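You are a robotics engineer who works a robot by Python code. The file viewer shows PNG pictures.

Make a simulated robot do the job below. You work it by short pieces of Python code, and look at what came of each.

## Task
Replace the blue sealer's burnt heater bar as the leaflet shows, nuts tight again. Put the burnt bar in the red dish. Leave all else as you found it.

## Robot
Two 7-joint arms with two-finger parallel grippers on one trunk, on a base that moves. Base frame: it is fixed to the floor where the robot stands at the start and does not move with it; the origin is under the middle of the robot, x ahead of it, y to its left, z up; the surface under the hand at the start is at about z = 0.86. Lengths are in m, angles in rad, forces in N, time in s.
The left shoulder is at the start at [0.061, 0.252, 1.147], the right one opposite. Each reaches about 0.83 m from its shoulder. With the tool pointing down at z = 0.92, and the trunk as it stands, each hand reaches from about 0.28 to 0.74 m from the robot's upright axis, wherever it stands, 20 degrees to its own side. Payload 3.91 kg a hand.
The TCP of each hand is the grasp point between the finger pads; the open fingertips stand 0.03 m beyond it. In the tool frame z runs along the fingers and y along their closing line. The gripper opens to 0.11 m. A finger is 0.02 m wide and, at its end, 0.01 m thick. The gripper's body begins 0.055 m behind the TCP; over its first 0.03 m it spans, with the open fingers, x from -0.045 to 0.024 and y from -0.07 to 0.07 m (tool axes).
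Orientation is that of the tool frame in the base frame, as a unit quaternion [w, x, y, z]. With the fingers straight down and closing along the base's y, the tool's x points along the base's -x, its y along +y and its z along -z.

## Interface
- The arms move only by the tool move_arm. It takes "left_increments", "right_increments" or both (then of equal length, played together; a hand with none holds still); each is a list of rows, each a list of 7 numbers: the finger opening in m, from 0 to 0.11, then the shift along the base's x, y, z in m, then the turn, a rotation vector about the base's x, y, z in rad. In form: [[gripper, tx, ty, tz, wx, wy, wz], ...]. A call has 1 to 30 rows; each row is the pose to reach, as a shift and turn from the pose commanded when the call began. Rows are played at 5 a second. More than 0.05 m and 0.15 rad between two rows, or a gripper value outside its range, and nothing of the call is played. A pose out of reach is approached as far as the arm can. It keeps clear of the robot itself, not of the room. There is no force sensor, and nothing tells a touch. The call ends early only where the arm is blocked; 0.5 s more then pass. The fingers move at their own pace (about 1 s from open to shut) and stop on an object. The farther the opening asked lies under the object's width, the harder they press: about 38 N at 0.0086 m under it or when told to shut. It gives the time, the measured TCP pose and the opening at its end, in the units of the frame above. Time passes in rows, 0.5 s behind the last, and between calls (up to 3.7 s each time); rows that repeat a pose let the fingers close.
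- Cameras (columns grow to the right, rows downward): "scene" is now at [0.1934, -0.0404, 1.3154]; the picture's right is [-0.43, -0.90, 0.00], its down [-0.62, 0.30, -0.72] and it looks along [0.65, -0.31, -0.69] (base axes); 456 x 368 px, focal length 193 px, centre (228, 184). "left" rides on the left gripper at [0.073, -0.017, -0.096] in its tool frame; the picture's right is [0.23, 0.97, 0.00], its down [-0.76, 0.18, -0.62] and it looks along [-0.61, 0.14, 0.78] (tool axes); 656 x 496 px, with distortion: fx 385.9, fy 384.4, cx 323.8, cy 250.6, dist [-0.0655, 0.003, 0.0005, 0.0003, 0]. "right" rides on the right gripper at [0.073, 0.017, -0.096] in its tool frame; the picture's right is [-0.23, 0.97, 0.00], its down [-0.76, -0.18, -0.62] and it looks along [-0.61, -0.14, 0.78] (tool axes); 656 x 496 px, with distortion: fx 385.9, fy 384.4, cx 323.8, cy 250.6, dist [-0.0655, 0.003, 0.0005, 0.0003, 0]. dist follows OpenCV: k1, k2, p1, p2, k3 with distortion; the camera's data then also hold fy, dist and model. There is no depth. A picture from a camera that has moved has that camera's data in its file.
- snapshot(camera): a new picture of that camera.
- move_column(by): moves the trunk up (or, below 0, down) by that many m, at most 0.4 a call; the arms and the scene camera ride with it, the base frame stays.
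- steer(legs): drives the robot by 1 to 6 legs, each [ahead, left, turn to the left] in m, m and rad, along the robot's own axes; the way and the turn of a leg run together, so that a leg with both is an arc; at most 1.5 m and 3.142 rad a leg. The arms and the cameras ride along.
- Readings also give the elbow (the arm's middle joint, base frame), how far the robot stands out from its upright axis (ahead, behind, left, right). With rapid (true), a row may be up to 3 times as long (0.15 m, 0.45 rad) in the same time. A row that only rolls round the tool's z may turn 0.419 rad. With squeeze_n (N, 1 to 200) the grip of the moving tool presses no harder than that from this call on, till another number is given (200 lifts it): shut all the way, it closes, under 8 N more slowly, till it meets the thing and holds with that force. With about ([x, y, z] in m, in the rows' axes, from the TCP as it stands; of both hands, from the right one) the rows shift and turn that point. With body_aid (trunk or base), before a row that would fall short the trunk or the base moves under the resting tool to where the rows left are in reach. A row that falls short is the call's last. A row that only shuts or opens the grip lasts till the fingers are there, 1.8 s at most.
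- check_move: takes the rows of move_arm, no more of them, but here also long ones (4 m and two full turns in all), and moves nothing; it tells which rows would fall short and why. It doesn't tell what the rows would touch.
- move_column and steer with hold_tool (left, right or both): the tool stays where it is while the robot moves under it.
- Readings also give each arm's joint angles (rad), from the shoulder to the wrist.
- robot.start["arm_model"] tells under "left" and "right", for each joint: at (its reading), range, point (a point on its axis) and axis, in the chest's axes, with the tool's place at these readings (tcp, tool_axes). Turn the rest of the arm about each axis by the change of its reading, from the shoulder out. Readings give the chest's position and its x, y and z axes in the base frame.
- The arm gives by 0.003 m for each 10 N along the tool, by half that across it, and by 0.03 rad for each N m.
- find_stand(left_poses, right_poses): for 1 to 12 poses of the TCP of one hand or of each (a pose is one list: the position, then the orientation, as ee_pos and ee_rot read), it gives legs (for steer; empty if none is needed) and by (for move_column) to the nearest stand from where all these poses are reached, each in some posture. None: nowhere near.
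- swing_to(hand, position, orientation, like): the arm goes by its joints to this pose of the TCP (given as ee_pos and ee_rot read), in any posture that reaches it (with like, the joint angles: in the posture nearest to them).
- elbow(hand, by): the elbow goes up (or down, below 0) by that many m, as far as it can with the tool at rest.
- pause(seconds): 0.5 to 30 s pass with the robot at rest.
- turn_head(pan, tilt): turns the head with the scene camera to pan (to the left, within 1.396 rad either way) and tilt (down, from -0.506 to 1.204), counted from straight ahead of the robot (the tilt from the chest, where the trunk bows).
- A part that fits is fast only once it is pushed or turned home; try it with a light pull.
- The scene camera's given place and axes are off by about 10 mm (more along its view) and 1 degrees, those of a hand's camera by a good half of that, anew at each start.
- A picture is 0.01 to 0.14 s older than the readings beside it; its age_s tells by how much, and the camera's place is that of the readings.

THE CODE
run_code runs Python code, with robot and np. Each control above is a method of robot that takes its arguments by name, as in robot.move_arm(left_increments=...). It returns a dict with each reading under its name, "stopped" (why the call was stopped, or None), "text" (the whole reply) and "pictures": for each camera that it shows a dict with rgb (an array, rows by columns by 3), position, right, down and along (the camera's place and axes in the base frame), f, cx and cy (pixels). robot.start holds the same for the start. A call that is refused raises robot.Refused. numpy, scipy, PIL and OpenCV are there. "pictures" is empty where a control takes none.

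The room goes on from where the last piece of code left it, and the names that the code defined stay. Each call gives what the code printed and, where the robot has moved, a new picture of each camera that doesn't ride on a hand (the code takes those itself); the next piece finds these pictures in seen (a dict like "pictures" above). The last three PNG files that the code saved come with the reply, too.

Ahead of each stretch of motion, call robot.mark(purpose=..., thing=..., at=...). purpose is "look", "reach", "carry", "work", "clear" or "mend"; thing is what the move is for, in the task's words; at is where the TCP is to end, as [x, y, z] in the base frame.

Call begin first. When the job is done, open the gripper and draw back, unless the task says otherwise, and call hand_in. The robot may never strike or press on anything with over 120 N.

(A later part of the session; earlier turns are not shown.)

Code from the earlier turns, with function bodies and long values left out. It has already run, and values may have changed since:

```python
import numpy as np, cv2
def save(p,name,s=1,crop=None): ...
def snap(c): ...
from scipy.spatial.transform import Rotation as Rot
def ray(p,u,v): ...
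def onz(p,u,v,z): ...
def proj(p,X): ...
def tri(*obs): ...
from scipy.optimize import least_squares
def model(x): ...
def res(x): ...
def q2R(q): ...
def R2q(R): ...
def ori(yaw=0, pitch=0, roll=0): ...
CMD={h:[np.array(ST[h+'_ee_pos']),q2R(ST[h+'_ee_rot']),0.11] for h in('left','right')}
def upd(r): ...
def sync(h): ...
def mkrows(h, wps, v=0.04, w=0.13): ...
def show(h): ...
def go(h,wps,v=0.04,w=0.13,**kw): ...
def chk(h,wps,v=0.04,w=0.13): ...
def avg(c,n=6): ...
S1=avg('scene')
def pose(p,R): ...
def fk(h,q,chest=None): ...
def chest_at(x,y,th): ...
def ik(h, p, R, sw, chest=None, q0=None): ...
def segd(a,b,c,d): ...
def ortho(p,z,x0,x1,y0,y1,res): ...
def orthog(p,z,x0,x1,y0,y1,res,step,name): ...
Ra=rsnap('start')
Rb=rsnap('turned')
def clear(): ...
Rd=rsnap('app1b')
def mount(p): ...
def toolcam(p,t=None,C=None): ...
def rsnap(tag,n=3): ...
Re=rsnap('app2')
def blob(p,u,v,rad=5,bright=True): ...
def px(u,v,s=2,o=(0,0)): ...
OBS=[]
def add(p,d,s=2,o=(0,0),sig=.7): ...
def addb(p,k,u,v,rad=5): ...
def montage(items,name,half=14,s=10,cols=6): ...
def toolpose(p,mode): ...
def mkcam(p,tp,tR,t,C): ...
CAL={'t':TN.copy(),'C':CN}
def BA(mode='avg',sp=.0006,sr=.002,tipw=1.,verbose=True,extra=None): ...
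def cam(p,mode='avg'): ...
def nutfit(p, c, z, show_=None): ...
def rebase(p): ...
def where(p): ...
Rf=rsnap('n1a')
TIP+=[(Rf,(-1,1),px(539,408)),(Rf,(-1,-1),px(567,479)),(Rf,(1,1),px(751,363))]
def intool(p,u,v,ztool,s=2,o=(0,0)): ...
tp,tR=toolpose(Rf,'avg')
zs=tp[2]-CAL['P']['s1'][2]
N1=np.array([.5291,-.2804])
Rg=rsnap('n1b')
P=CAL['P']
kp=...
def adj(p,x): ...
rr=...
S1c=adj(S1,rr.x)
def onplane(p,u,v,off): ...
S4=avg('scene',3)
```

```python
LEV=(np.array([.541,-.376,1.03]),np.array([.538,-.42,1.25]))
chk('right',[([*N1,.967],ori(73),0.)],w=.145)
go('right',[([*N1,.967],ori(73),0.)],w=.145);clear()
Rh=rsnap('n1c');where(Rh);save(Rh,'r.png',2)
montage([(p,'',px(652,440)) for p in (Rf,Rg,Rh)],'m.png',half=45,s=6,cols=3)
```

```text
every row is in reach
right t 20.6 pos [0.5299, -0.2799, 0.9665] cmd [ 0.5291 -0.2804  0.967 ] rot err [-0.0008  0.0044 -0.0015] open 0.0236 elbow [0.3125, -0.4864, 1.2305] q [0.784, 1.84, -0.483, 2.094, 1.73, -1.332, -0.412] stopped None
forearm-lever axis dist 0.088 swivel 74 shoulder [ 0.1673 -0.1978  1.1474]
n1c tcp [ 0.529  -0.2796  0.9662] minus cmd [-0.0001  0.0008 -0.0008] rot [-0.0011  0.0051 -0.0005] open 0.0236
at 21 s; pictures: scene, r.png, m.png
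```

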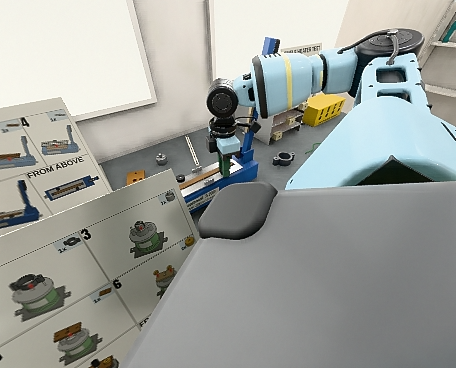

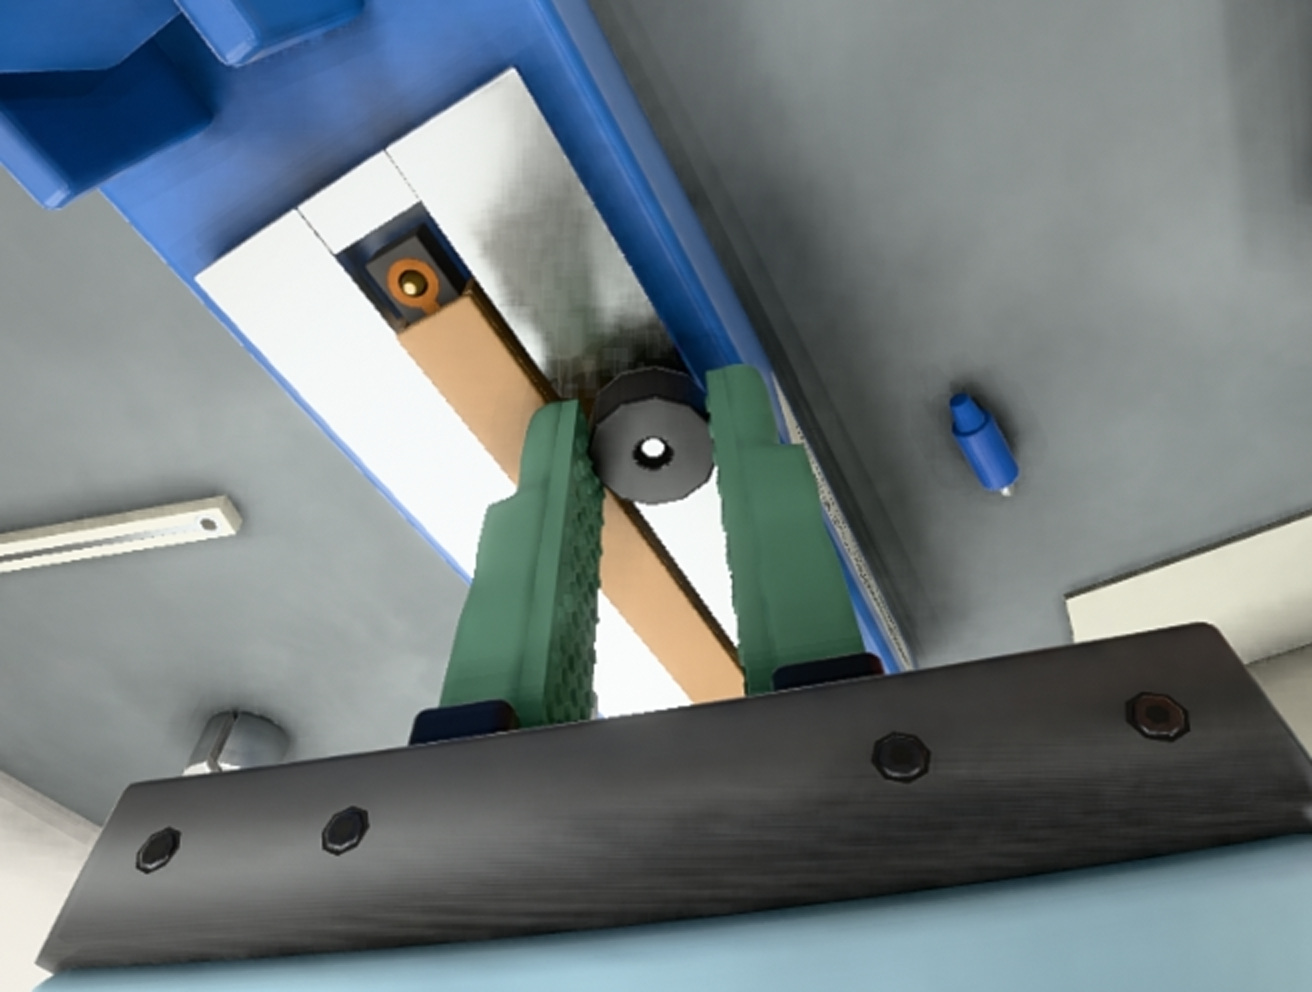

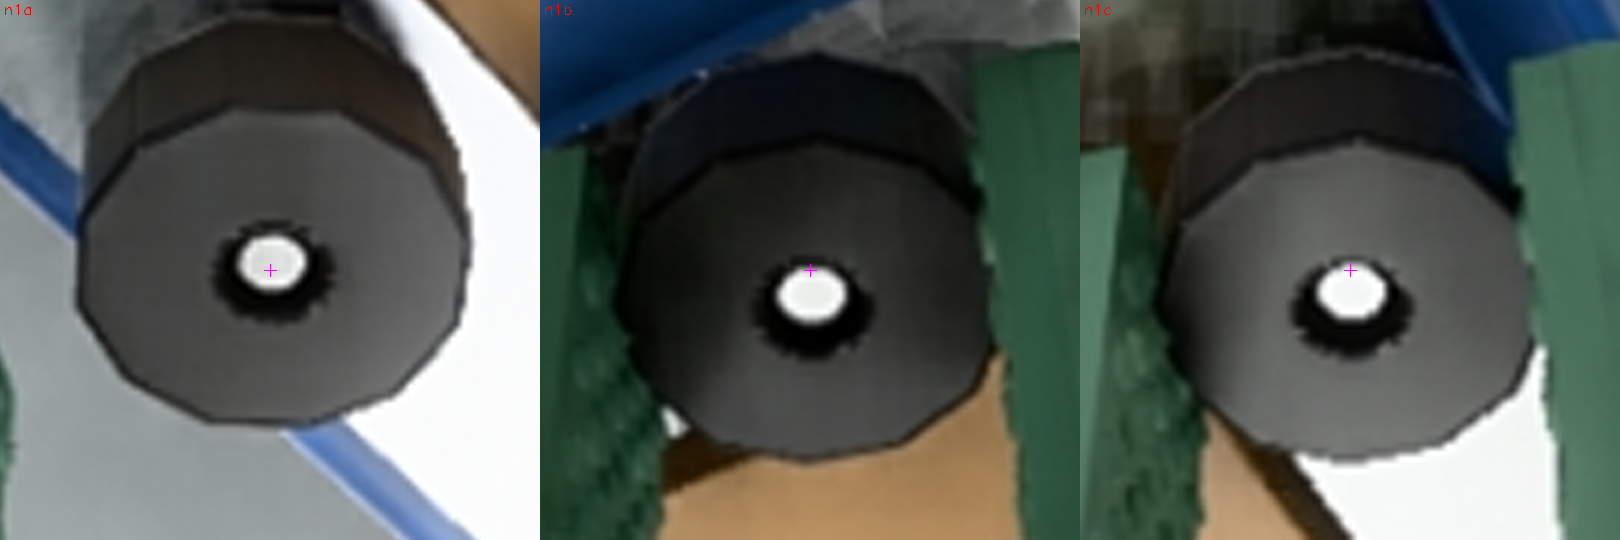

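```python
addb(Rg,'s1',652,447,9);addb(Rh,'s1',652,446,9)
add(Rg,{'f1':(367,496),'tabA':(862,317)});add(Rh,{'f1':(514,67),'f2':(194,277),'rg2':(399,334),'plug':(960,397)})
r=BA(verbose=False);print(CAL['P'])
def rollrows(h,yaw0,yaw1,g,step=.40):
    n=int(np.ceil(abs(np.radians(yaw1-yaw0))/step));return [[g,0,0,0,0,0,float(np.radians(yaw1-yaw0)*i/n)] for i in range(1,n+1)]
def yawof(R): 
    x=R.as_matrix()[:,0];return (np.degrees(np.arctan2(x[1],x[0]))-180+135)%360-135
def regrip(y0,y1,g=.034,close=True):
    rows=[[g,0,0,0,0,0,0]]+rollrows('right',y0,y1,g)
    if close: rows.append([0.]+rows[-1][1:])
    r=robot.move_arm(right_increments=rows);upd(r)
    CMD['right'][1]=Rot.from_euler('z',y1-y0,degrees=True)*CMD['right'][1];CMD['right'][2]=0. if close else g
    if r['stopped']: print('STOPPED',r['text']);sync('right')
    show('right');return r
regrip(73,-107);clear()
Ri=rsnap('n1d');where(Ri)
go('right',[([*N1,.969],ori(73),0.)],w=.145);clear()
Rj=rsnap('n1e');where(Rj)
montage([(p,'',px(652,440)) for p in (Rh,Ri,Rj)],'m.png',half=45,s=6,cols=3)
```

```text
avg cost 33.2 mount [ 0.0093  0.0006 -0.0041 -0.0007  0.005   0.007   0.0002  0.0002  0.0009] sd [0.0007 0.0004 0.0008 0.0027 0.0021 0.0023]
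{'f1': array([ 0.5161, -0.3458,  0.9307]), 'f2': array([ 0.5875, -0.3488,  0.9305]), 'pinR': array([ 0.552 , -0.3263,  0.9334]), 'plug': array([ 0.466 , -0.1999,  0.8659]), 'rg2': array([ 0.5603, -0.3209,  0.9351]), 's1': array([ 0.5294, -0.2799,  0.9442]), 'tabA': array([ 0.5226, -0.2353,  0.9463])}
right t 23.5 pos [0.5294, -0.2796, 0.9676] cmd [ 0.5291 -0.2804  0.967 ] rot err [0.0004 0.0028 0.0001] open 0.0236 elbow [0.3147, -0.4694, 1.2727] q [0.583, 1.986, -0.398, 2.096, 1.827, -1.162, 2.695] stopped None
forearm-lever axis dist 0.094 swivel 63 shoulder [ 0.1671 -0.1973  1.1475]
n1d tcp [ 0.5294 -0.2805  0.9675] minus cmd [ 0.0003 -0.0001  0.0005] rot [-0.0002  0.0028  0.0002] open 0.0236
right t 28.3 pos [0.5295, -0.2799, 0.9682] cmd [ 0.5291 -0.2804  0.969 ] rot err [-0.0024  0.0032  0.0085] open 0.0233 elbow [0.3112, -0.4888, 1.2249] q [0.789, 1.841, -0.483, 2.098, 1.73, -1.337, -0.417] stopped None
forearm-lever axis dist 0.087 swivel 74 shoulder [ 0.1682 -0.1986  1.1471]
n1e tcp [ 0.5294 -0.2795  0.9682] minus cmd [ 0.0003  0.0009 -0.0008] rot [-0.0028  0.0037  0.0088] open 0.0233
at 28 s; pictures: scene, m.png
```

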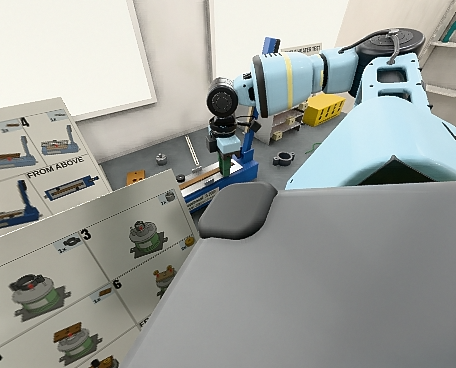

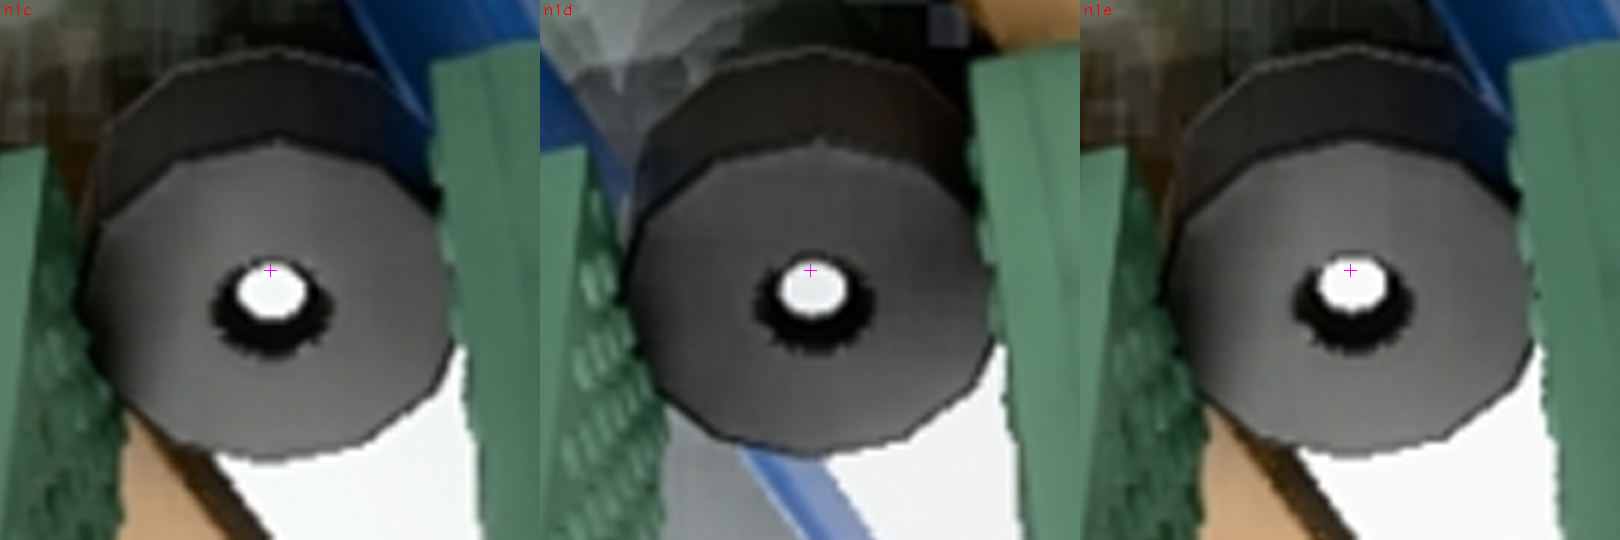

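```python
def gap(p,plot=False):
    # vertical profile through the nut's hole: lower edge of the white stud end, lower edge of the hole (px)
    g=p['rgb'].astype(float).mean(2)
    w=g[212:236,316:337];u=316+int(np.argmax(cv2.blur(w,(7,5)).max(0)))
    pr=g[208:240,u-1:u+2].mean(1);i=int(np.argmax(np.convolve(pr,np.ones(3),'same')));top=pr[i]
    face=np.median(g[236:242,u-4:u+5]);j=i+int(np.argmin(pr[i:i+13]));dark=pr[j]
    def cross(a,b,lv):
        for k in range(a,b):
            if (pr[k]-lv)*(pr[k+1]-lv)<=0: return 208+k+(lv-pr[k])/(pr[k+1]-pr[k])
        return np.nan
    a=cross(i,j,(top+dark)/2);b=cross(j,31,(face+dark)/2)
    return round(a,2),round(b,2),round(b-a,2),round(top)
for p in (Rf,Rg,Rh,Ri,Rj): print(p['tag'],gap(p))
def play(rows,end):
    r=robot.move_arm(right_increments=rows);upd(r);CMD['right']=end
    if r['stopped']: print('STOPPED',r['text']);sync('right')
    show('right');return r
def stroke(y0,y1,zgrip,dz,step=.40,g=.034):
    # from yaw y1 (gripping): let go, roll back to y0, grip at height zgrip, roll to y1, shift by dz
    p0,Ra_,_=CMD['right'];z=float(zgrip-p0[2])
    rows=[[g,0,0,z,0,0,0]]+[[g,0,0,z,0,0,r[6]] for r in rollrows('right',y1,y0,g)]
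    a=rows[-1][6];rows.append([0.,0,0,z,0,0,a])
    rows+=[[0.,0,0,z,0,0,a+r[6]] for r in rollrows('right',y0,y1,0,step)]
    if dz: rows.append([0.,0,0,z+dz,0,0,rows[-1][6]])
    return play(rows,[p0+[0,0,z+dz],Ra_,0.])
turns=1.;pics=[]
for k in range(2):
    r=stroke(-107,73,.967+.0007*turns,.003);turns+=.5;clear()
    p=rsnap('n1_%.1f'%turns);where(p);G=gap(p);print(turns,G);pics.append(p)
    if r['stopped'] or not G[2]<9: break
montage([(p,'',px(652,440)) for p in [Rj]+pics],'m.png',half=45,s=6,cols=3)
```

```text
n1a (np.float64(222.85), np.float64(228.45), np.float64(5.6), 232)
n1b (np.float64(228.34), np.float64(234.75), np.float64(6.41), 240)
n1c (np.float64(227.81), np.float64(234.6), np.float64(6.79), 246)
n1d (np.float64(227.24), np.float64(233.6), np.float64(6.35), 235)
n1e (np.float64(226.47), np.float64(233.76), np.float64(7.29), 250)
right t 33.0 pos [0.5285, -0.281, 0.9691] cmd [ 0.5291 -0.2804  0.9707] rot err [-0.0008  0.0044  0.0085] open 0.023 elbow [0.3109, -0.4872, 1.2281] q [0.805, 1.841, -0.492, 2.094, 1.735, -1.34, -0.426] stopped None
forearm-lever axis dist 0.087 swivel 74 shoulder [ 0.1681 -0.1985  1.1468]
n1_1.5 tcp [ 0.5291 -0.2804  0.97  ] minus cmd [ 0.     -0.     -0.0007] rot [-0.0009  0.0043  0.0096] open 0.023
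1.5 (np.float64(226.01), np.float64(233.46), np.float64(7.45), 247)
right t 37.5 pos [0.5305, -0.2797, 0.9692] cmd [ 0.5291 -0.2804  0.971 ] rot err [-0.0012  0.0016 -0.0043] open 0.0228 elbow [0.3136, -0.4878, 1.2253] q [0.799, 1.843, -0.489, 2.098, 1.731, -1.337, -0.408] stopped None
forearm-lever axis dist 0.088 swivel 74 shoulder [ 0.1683 -0.1984  1.1467]
n1_2.0 tcp [ 0.5295 -0.2798  0.9687] minus cmd [ 0.0004  0.0006 -0.0024] rot [-0.0017  0.0018 -0.0034] open 0.0228
2.0 (np.float64(225.09), np.float64(233.69), np.float64(8.6), 245)
at 38 s; pictures: scene, m.png
```

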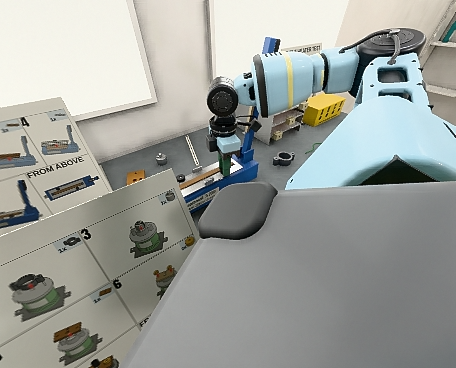

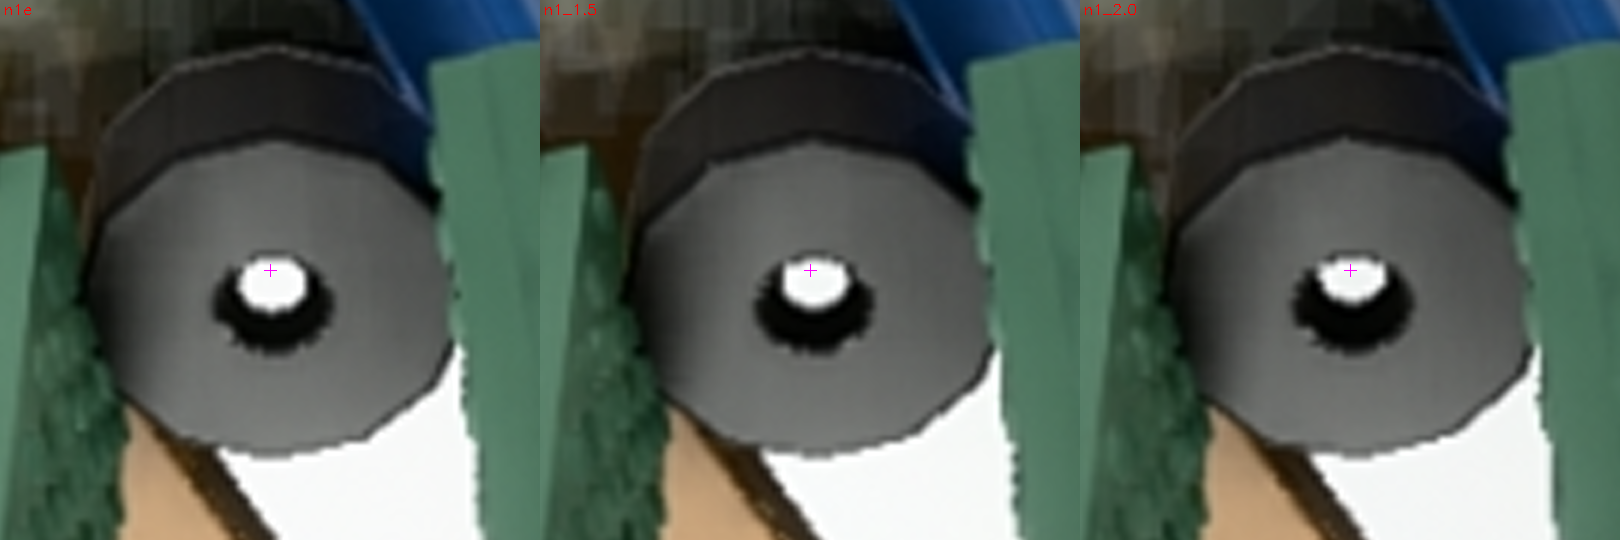

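```python
pics=[]
for k in range(2):
    r=stroke(-107,73,.9665+.001*turns,.004);turns+=.5;clear()
    p=rsnap('n1_%.1f'%turns);where(p);G=gap(p);print(turns,G);pics.append(p)
    if r['stopped'] or not G[2]<5.6+1.5*turns+1.5: break
montage([(p,'',px(652,440)) for p in pics],'m.png',half=45,s=6,cols=3)
```

```text
right t 42.2 pos [0.5299, -0.2812, 0.9708] cmd [ 0.5291 -0.2804  0.9725] rot err [-0.0024  0.0032  0.0085] open 0.0227 elbow [0.3141, -0.4871, 1.2258] q [0.803, 1.841, -0.489, 2.098, 1.735, -1.344, -0.419] stopped None
forearm-lever axis dist 0.087 swivel 74 shoulder [ 0.1688 -0.1985  1.1466]
n1_2.5 tcp [ 0.5299 -0.2805  0.9702] minus cmd [ 0.0008 -0.0001 -0.0023] rot [-0.0023  0.0041  0.0084] open 0.0227
2.5 (np.float64(224.44), np.float64(233.48), np.float64(9.05), 239)
right t 46.9 pos [0.5289, -0.2804, 0.9705] cmd [ 0.5291 -0.2804  0.973 ] rot err [-0.0032 -0.0024  0.0029] open 0.0227 elbow [0.3128, -0.4875, 1.2293] q [0.803, 1.845, -0.489, 2.101, 1.731, -1.337, -0.408] stopped None
forearm-lever axis dist 0.088 swivel 74 shoulder [ 0.1685 -0.1984  1.1467]
n1_3.0 tcp [ 0.5287 -0.2797  0.9705] minus cmd [-0.0004  0.0007 -0.0025] rot [-0.003  -0.0024  0.0018] open 0.0227
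3.0 (np.float64(222.34), np.float64(232.15), np.float64(9.81), 219)
at 47 s; pictures: scene, m.png
```

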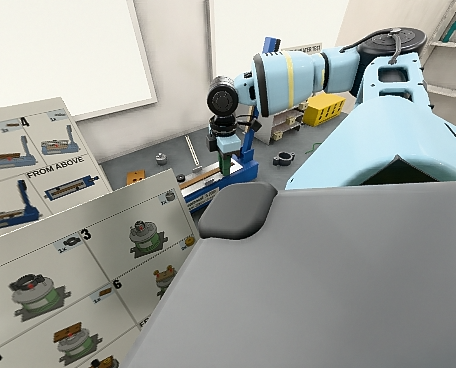

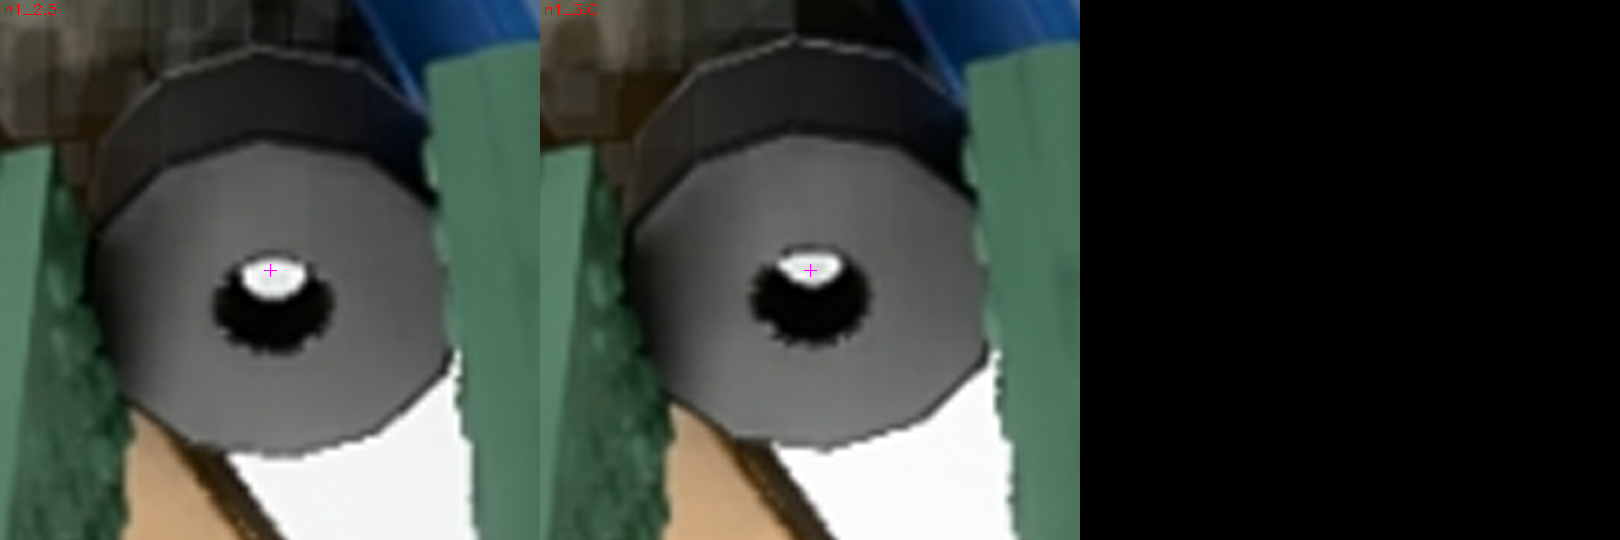

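```python
pics=[]
for k in range(3):
    r=stroke(-107,73,.9645+.001*turns,.004);turns+=.5;clear()
    p=rsnap('n1_%.1f'%turns);where(p);G=gap(p);print(turns,G);pics.append(p)
    if r['stopped'] or toolpose(p,'avg')[0][2]-p['cp'][2]>-.0012: break
montage([(p,'',px(652,440)) for p in pics],'m.png',half=45,s=6,cols=3);save(p,'r.png',2)
```

```text
right t 51.9 pos [0.5307, -0.2808, 0.9695] cmd [ 0.5291 -0.2804  0.9715] rot err [-0.004   0.002   0.0101] open 0.0227 elbow [0.3124, -0.4891, 1.2264] q [0.805, 1.838, -0.496, 2.1, 1.724, -1.34, -0.419] stopped None
forearm-lever axis dist 0.089 swivel 74 shoulder [ 0.1677 -0.1973  1.1475]
n1_3.5 tcp [ 0.5295 -0.2804  0.9692] minus cmd [ 0.0004  0.     -0.0023] rot [-0.0039  0.002   0.0109] open 0.0227
3.5 (np.float64(224.01), np.float64(235.94), np.float64(11.93), 101)
right t 56.5 pos [0.5294, -0.28, 0.9726] cmd [ 0.5291 -0.2804  0.972 ] rot err [-0.0044 -0.0008  0.0045] open 0.0227 elbow [0.3108, -0.4875, 1.2271] q [0.803, 1.838, -0.485, 2.098, 1.73, -1.349, -0.415] stopped None
forearm-lever axis dist 0.090 swivel 74 shoulder [ 0.1674 -0.1969  1.1477]
n1_4.0 tcp [ 0.5296 -0.2802  0.9722] minus cmd [0.0005 0.0002 0.0002] rot [-0.0043  0.0002  0.0052] open 0.0227
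4.0 (np.float64(221.91), np.float64(236.02), np.float64(14.11), 110)
at 57 s; pictures: scene, m.png, r.png
```

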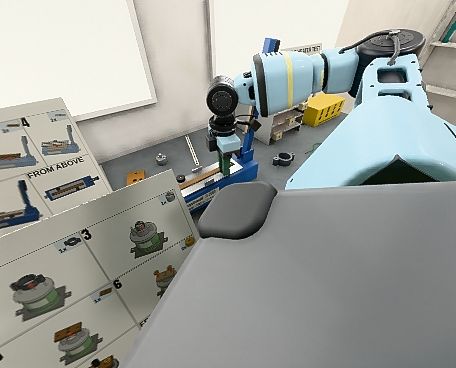

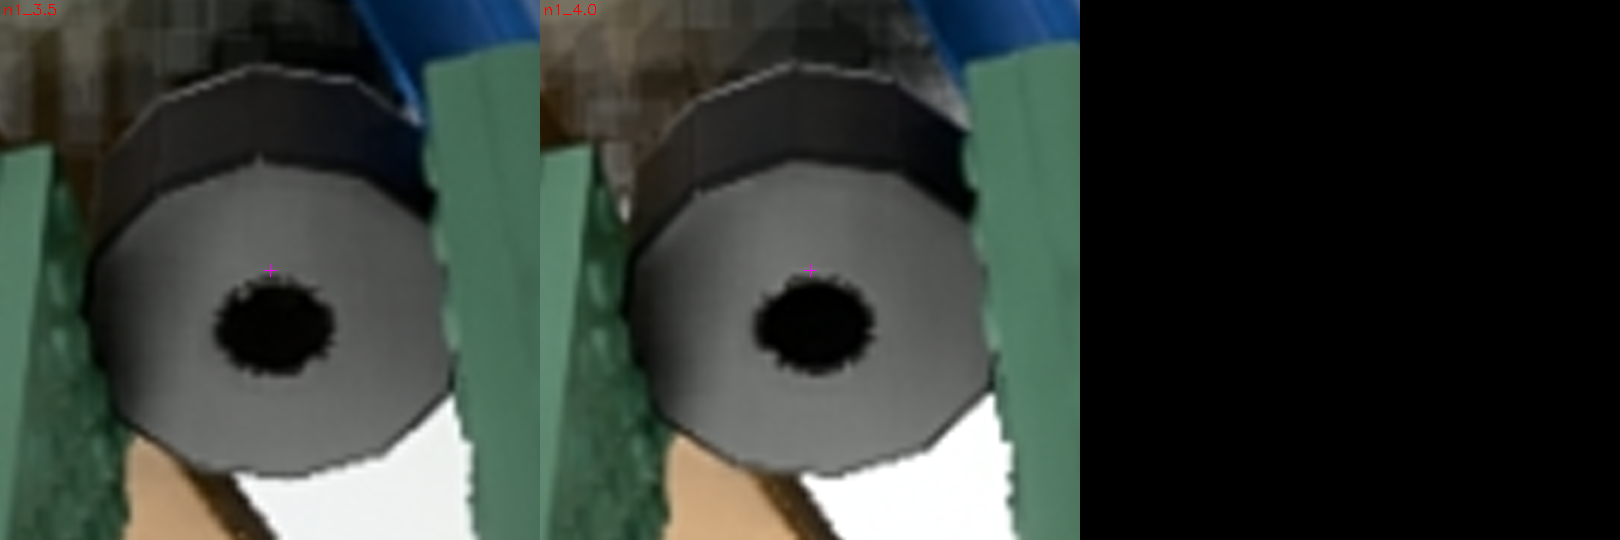

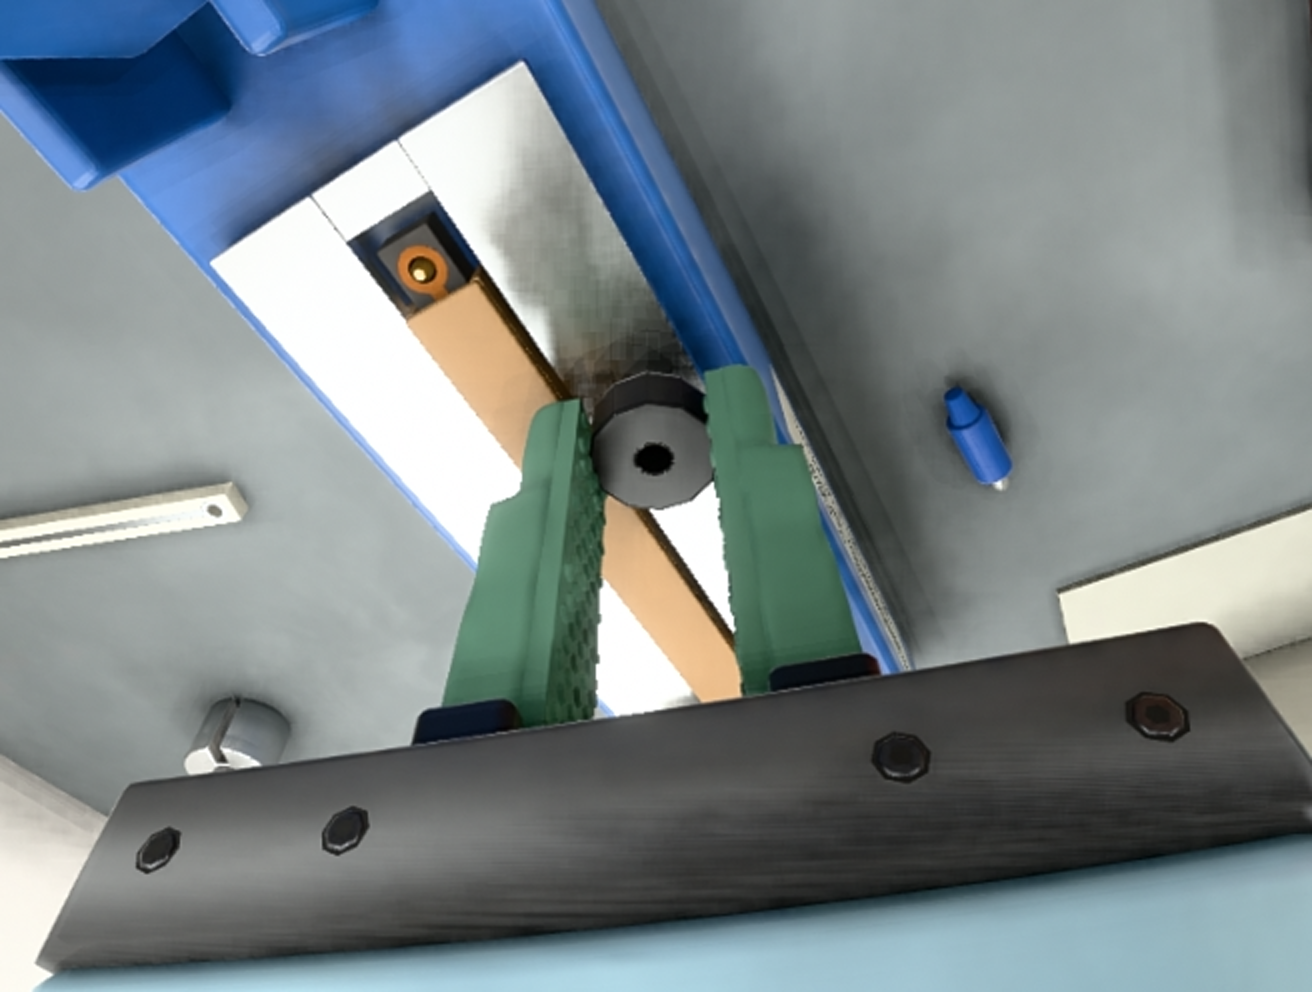

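```python
for p in ([.655,-.10,.895],[.655,-.15,.895],[.584,-.163,.967],[.556,-.222,.96]):
    for sw in (60,80,95):
        q,e,s,pts=ik('right',np.array(p),ori(-60),sw);print(p,np.round(q,2),'err %.3f sw %.0f lever %.3f upper %.3f'%(e,s,segd(pts[3],pts[5],*LEV),segd(pts[1],pts[3],*LEV)),pts[3])
robot.mark(purpose='carry',thing='near nut',at=[.655,-.10,.895])
go('right',[([*N1,.982],None,None,.01),([*N1,1.0],None,None)],v=.02)
Rk=rsnap('n1up');where(Rk);save(Rk,'r.png',2)
```

```text
[0.655, -0.1, 0.895] [ 2.4   0.87 -2.35  1.54  1.86 -1.11  2.02] err 0.000 sw 60 lever 0.117 upper 0.117 [ 0.4734 -0.3136  1.214 ]
[0.655, -0.1, 0.895] [ 2.06  0.99 -1.82  1.54  1.6  -1.36  2.06] err 0.000 sw 80 lever 0.092 upper 0.092 [ 0.47   -0.3386  1.1489]
[0.655, -0.1, 0.895] [ 1.74  0.99 -1.35  1.54  1.42 -1.55  2.05] err 0.000 sw 95 lever 0.088 upper 0.089 [ 0.464  -0.3421  1.0969]
[0.655, -0.15, 0.895] [ 2.48  0.98 -2.44  1.58  1.85 -1.1   1.94] err 0.000 sw 60 lever 0.102 upper 0.103 [ 0.4576 -0.3477  1.2161]
[0.655, -0.15, 0.895] [ 2.08  1.11 -1.84  1.58  1.59 -1.36  1.98] err 0.000 sw 80 lever 0.081 upper 0.092 [ 0.4515 -0.3728  1.1496]
[0.655, -0.15, 0.895] [ 1.68  1.1  -1.28  1.58  1.42 -1.55  1.97] err 0.000 sw 95 lever 0.078 upper 0.096 [ 0.4449 -0.3758  1.0965]
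[0.584, -0.163, 0.967] [ 2.82  1.14 -2.55  1.91  1.8  -1.27  2.1 ] err 0.000 sw 69 lever 0.108 upper 0.127 [ 0.4117 -0.4045  1.2417]
[0.584, -0.163, 0.967] [ 2.52  1.25 -2.14  1.91  1.68 -1.44  2.13] err 0.000 sw 80 lever 0.098 upper 0.125 [ 0.4138 -0.4176  1.1951]
[0.584, -0.163, 0.967] [ 1.83  1.28 -1.31  1.91  1.54 -1.66  2.14] err 0.000 sw 95 lever 0.091 upper 0.126 [ 0.4154 -0.4202  1.1316]
[0.556, -0.222, 0.96] [ 0.13  2.02  0.03  2.03  1.85 -1.12  1.99] err 0.000 sw 60 lever 0.114 upper 0.173 [ 0.3677 -0.4312  1.2765]
[0.556, -0.222, 0.96] [-0.09  1.74  0.45  2.03  1.66 -1.42  2.05] err 0.000 sw 80 lever 0.099 upper 0.180 [ 0.3663 -0.4615  1.1933]
[0.556, -0.222, 0.96] [-1.13  1.65  1.59  2.03  1.57 -1.58  2.05] err 0.000 sw 90 lever 0.096 upper 0.185 [ 0.3663 -0.4654  1.1476]
right t 58.0 pos [0.5303, -0.2785, 1.001] cmd [ 0.5291 -0.2804  1.    ] rot err [-0.0028  0.0004  0.0001] open 0.0227 elbow [0.3075, -0.4891, 1.2336] q [0.824, 1.859, -0.429, 2.087, 1.784, -1.407, -0.422] stopped None
n1up tcp [ 0.5305 -0.2781  1.0006] minus cmd [0.0014 0.0023 0.0006] rot [-0.0023  0.0005  0.0009] open 0.0227
at 58 s; pictures: scene, r.png
```

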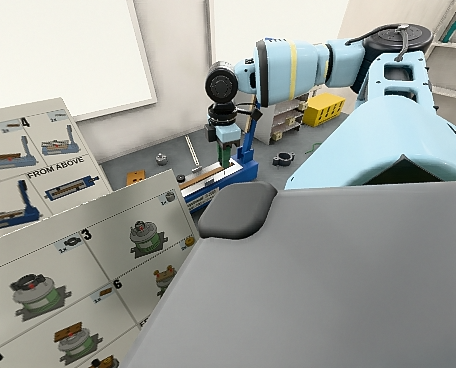

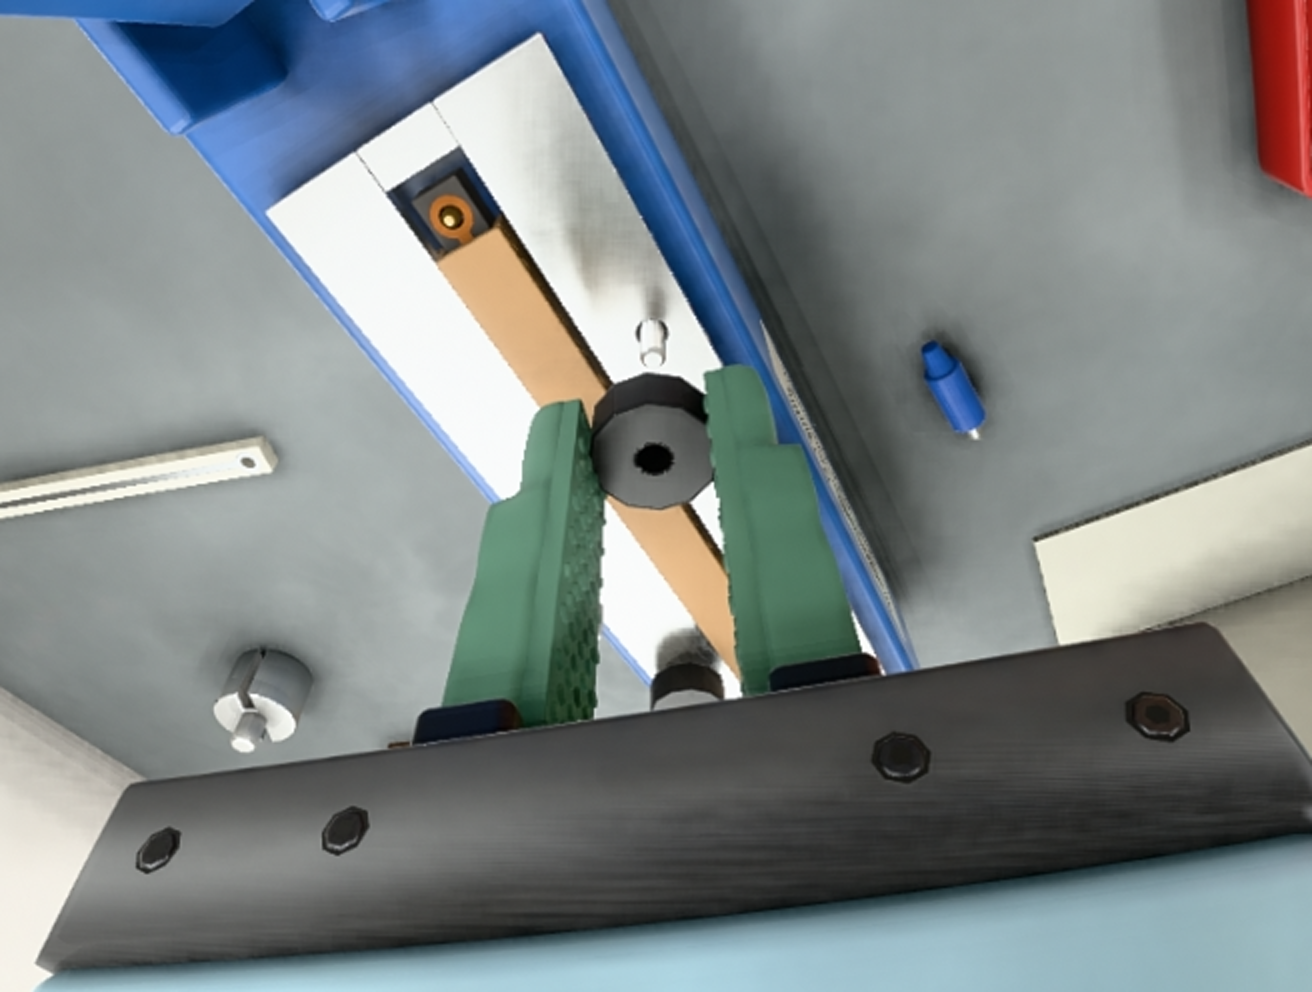

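```python
add(Rk,{'f1':(541,32),'f2':(266,210),'plug':(931,345),'foot':(1035,542),'s1':(652,357),'rg2':(439,261),'nbh':(248,462)})
add(Rh,{'foot':(1066,599),'nbh':(208,523)});add(Rb,{'foot':(1199,208)});add(Ra,{'foot':(1202,206)})
OBS[:]=[o for o in OBS if o[1]!='tabA']
r=BA()
print('new bar bottom corner',onz(Rk['cam'],*px(263,436),.861),'top',onz(Rk['cam'],*px(268,445),.869))
save(Rk,'r.png',8,(40,180,200,280))
```

```text
avg cost 31.6 mount [ 0.0094  0.0006 -0.0041 -0.0014  0.0053  0.0068  0.0002  0.0002  0.0009] sd [0.0006 0.0004 0.0008 0.0023 0.002  0.0022]
   f1 [ 0.5161 -0.3456  0.931 ] [0.0004 0.0004 0.0009]
   f2 [ 0.5875 -0.3486  0.9307] [0.0005 0.0005 0.0009]
   foot [ 0.4545 -0.0852  0.8615] [0.0007 0.0011 0.0014]
   nbh [ 0.7057 -0.283   0.8628] [0.0077 0.0026 0.0078]
   pinR [ 0.552  -0.3262  0.9337] [0.0008 0.0006 0.0013]
   plug [ 0.4659 -0.1999  0.8661] [0.0004 0.0005 0.0011]
   rg2 [ 0.5603 -0.3206  0.9354] [0.0004 0.0004 0.0009]
   s1 [ 0.5294 -0.2798  0.9444] [0.0003 0.0003 0.0008]
   start [-0.0002  0.0004 -0.0002 -0.0003  0.0009  0.0015]
   turned [-0.      0.      0.0003  0.0008  0.      0.0003]
   app1 [ 0.0002  0.      0.0002 -0.0007  0.0002  0.001 ]
   app1b [ 0.0004  0.     -0.0001 -0.0004 -0.0003  0.0008]
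   app2 [-0.0003  0.0007 -0.0002  0.0008 -0.     -0.    ]
   n1a [-0.     -0.0003  0.      0.     -0.0005 -0.0011]
   n1b [-0.0007 -0.0006  0.0002 -0.0004  0.0003 -0.0002]
   n1c [ 0.0006  0.0002  0.0001  0.0015 -0.0007 -0.0007]
   n1up [-0.0001 -0.0004 -0.0001 -0.0003 -0.0002 -0.0005]
new bar bottom corner [ 0.6929 -0.2878  0.861 ] top [ 0.6876 -0.2862  0.869 ]
at 58 s; pictures: r.png
```

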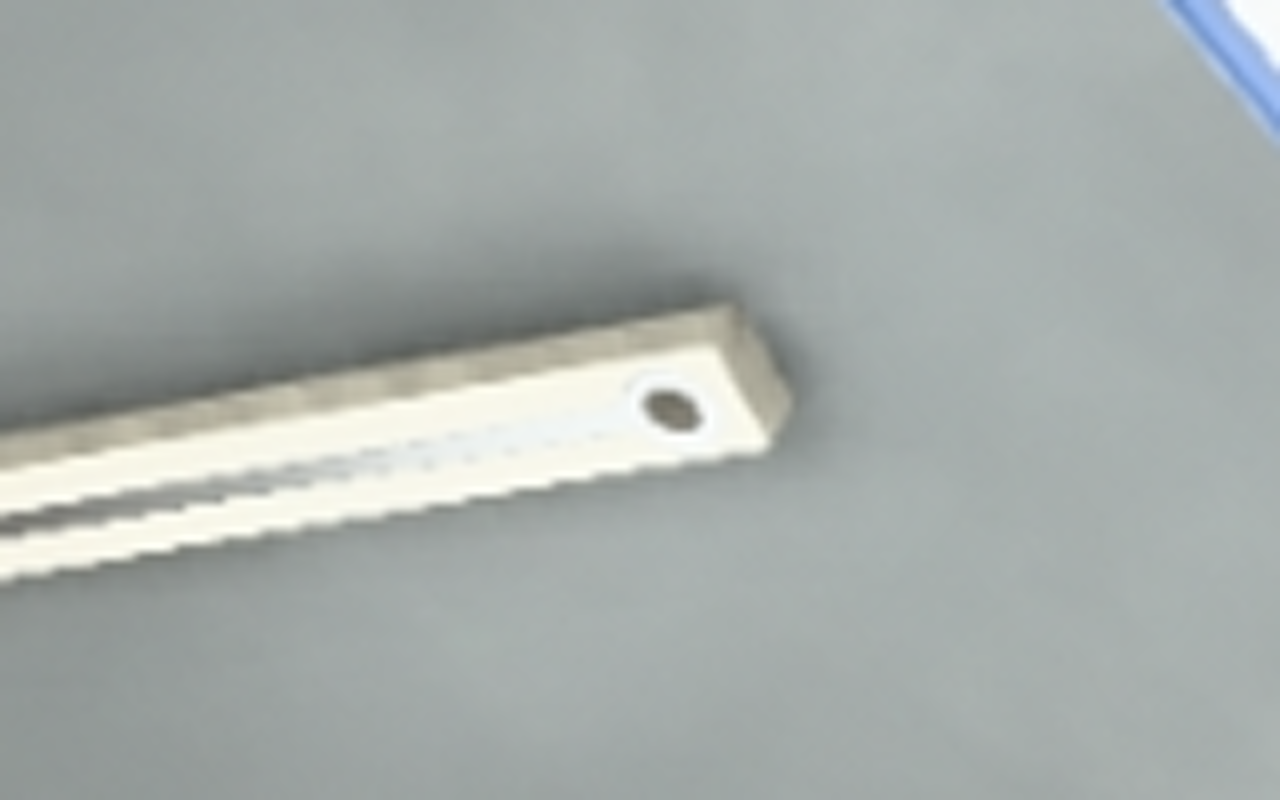

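```python
A1=np.array([.32,-.545])
w=[([.44,-.34,1.0],ori(45),None),([.35,-.49,.97],ori(-5),None),([*A1,.925],ori(-17),None)]
chk('right',w+[([*A1,.894],None,None)],w=.145)
robot.mark(purpose='carry',thing='near nut',at=[*A1,.894])
go('right',w,w=.145);clear()
p=rsnap('n1set0');where(p);save(p,'r.png',2)
```

```text
every row is in reach
right t 61.2 pos [0.3216, -0.5418, 0.925] cmd [ 0.32  -0.545  0.925] rot err [ 0.0059 -0.0009 -0.0004] open 0.0227 elbow [0.0998, -0.4774, 1.3203] q [1.267, 2.52, -1.684, 2.066, 1.948, -0.813, 0.117] stopped None
forearm-lever axis dist 0.263 swivel 43 shoulder [ 0.1684 -0.1969  1.1474]
n1set0 tcp [ 0.3213 -0.5413  0.9246] minus cmd [ 0.0013  0.0037 -0.0004] rot [ 0.0064 -0.0009  0.0011] open 0.0227
at 61 s; pictures: scene, r.png
```

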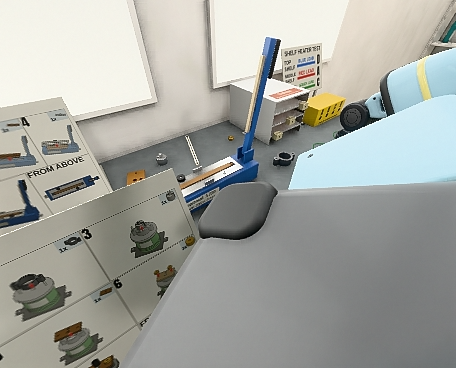

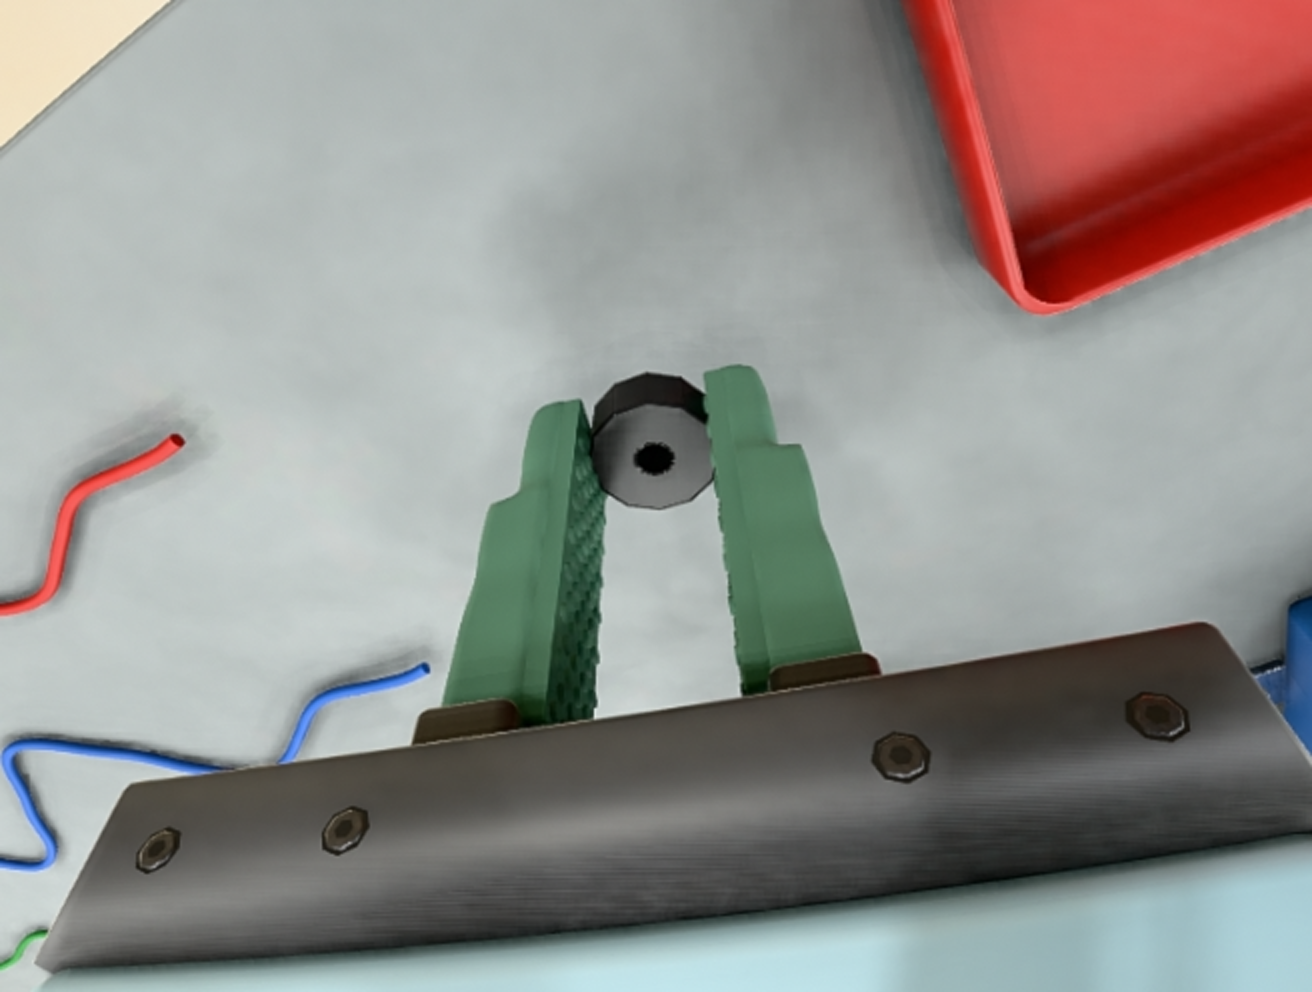

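```python
go('right',[([*A1,.90],None,None,.015),([*A1,.8936],None,None,.007),(None,None,.036)])
Rset1=rsnap('n1set');where(Rset1)
N2=np.array([.5842,-.163])
robot.mark(purpose='reach',thing='far nut',at=[*N2,1.0])
w=[([*A1,.93],None,None),([.36,-.47,.99],ori(-35),None),([.48,-.30,1.02],ori(-70),None),([*N2,1.0],ori(-107),.04)]
chk('right',w,w=.145)
go('right',w,w=.145);clear()
Rm=rsnap('n2a');where(Rm);save(Rm,'r.png',2);save(Rset1,'r0.png',1)
```

```text
right t 62.3 pos [0.321, -0.5435, 0.894] cmd [ 0.32   -0.545   0.8936] rot err [0.0062 0.0011 0.0016] open 0.0358 elbow [0.1139, -0.4851, 1.3042] q [1.274, 2.456, -1.756, 2.049, 1.899, -0.742, 0.147] stopped None
n1set tcp [ 0.3208 -0.5429  0.894 ] minus cmd [0.0008 0.0021 0.0004] rot [ 0.0076 -0.0002  0.0015] open 0.0358
every row is in reach
right t 65.9 pos [0.5863, -0.1612, 0.9994] cmd [ 0.5842 -0.163   1.    ] rot err [-0.0004 -0.0028 -0.0015] open 0.0395 elbow [0.3999, -0.3689, 1.3187] q [-0.058, 2.241, 0.25, 1.899, 2.056, -1.094, 2.801] stopped None
forearm-lever axis dist 0.132 swivel 52 shoulder [ 0.1674 -0.1976  1.147 ]
n2a tcp [ 0.5859 -0.1615  0.9995] minus cmd [ 0.0017  0.0015 -0.0005] rot [-0.0013 -0.002  -0.0012] open 0.0395
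at 66 s; pictures: scene, r.png, r0.png
```

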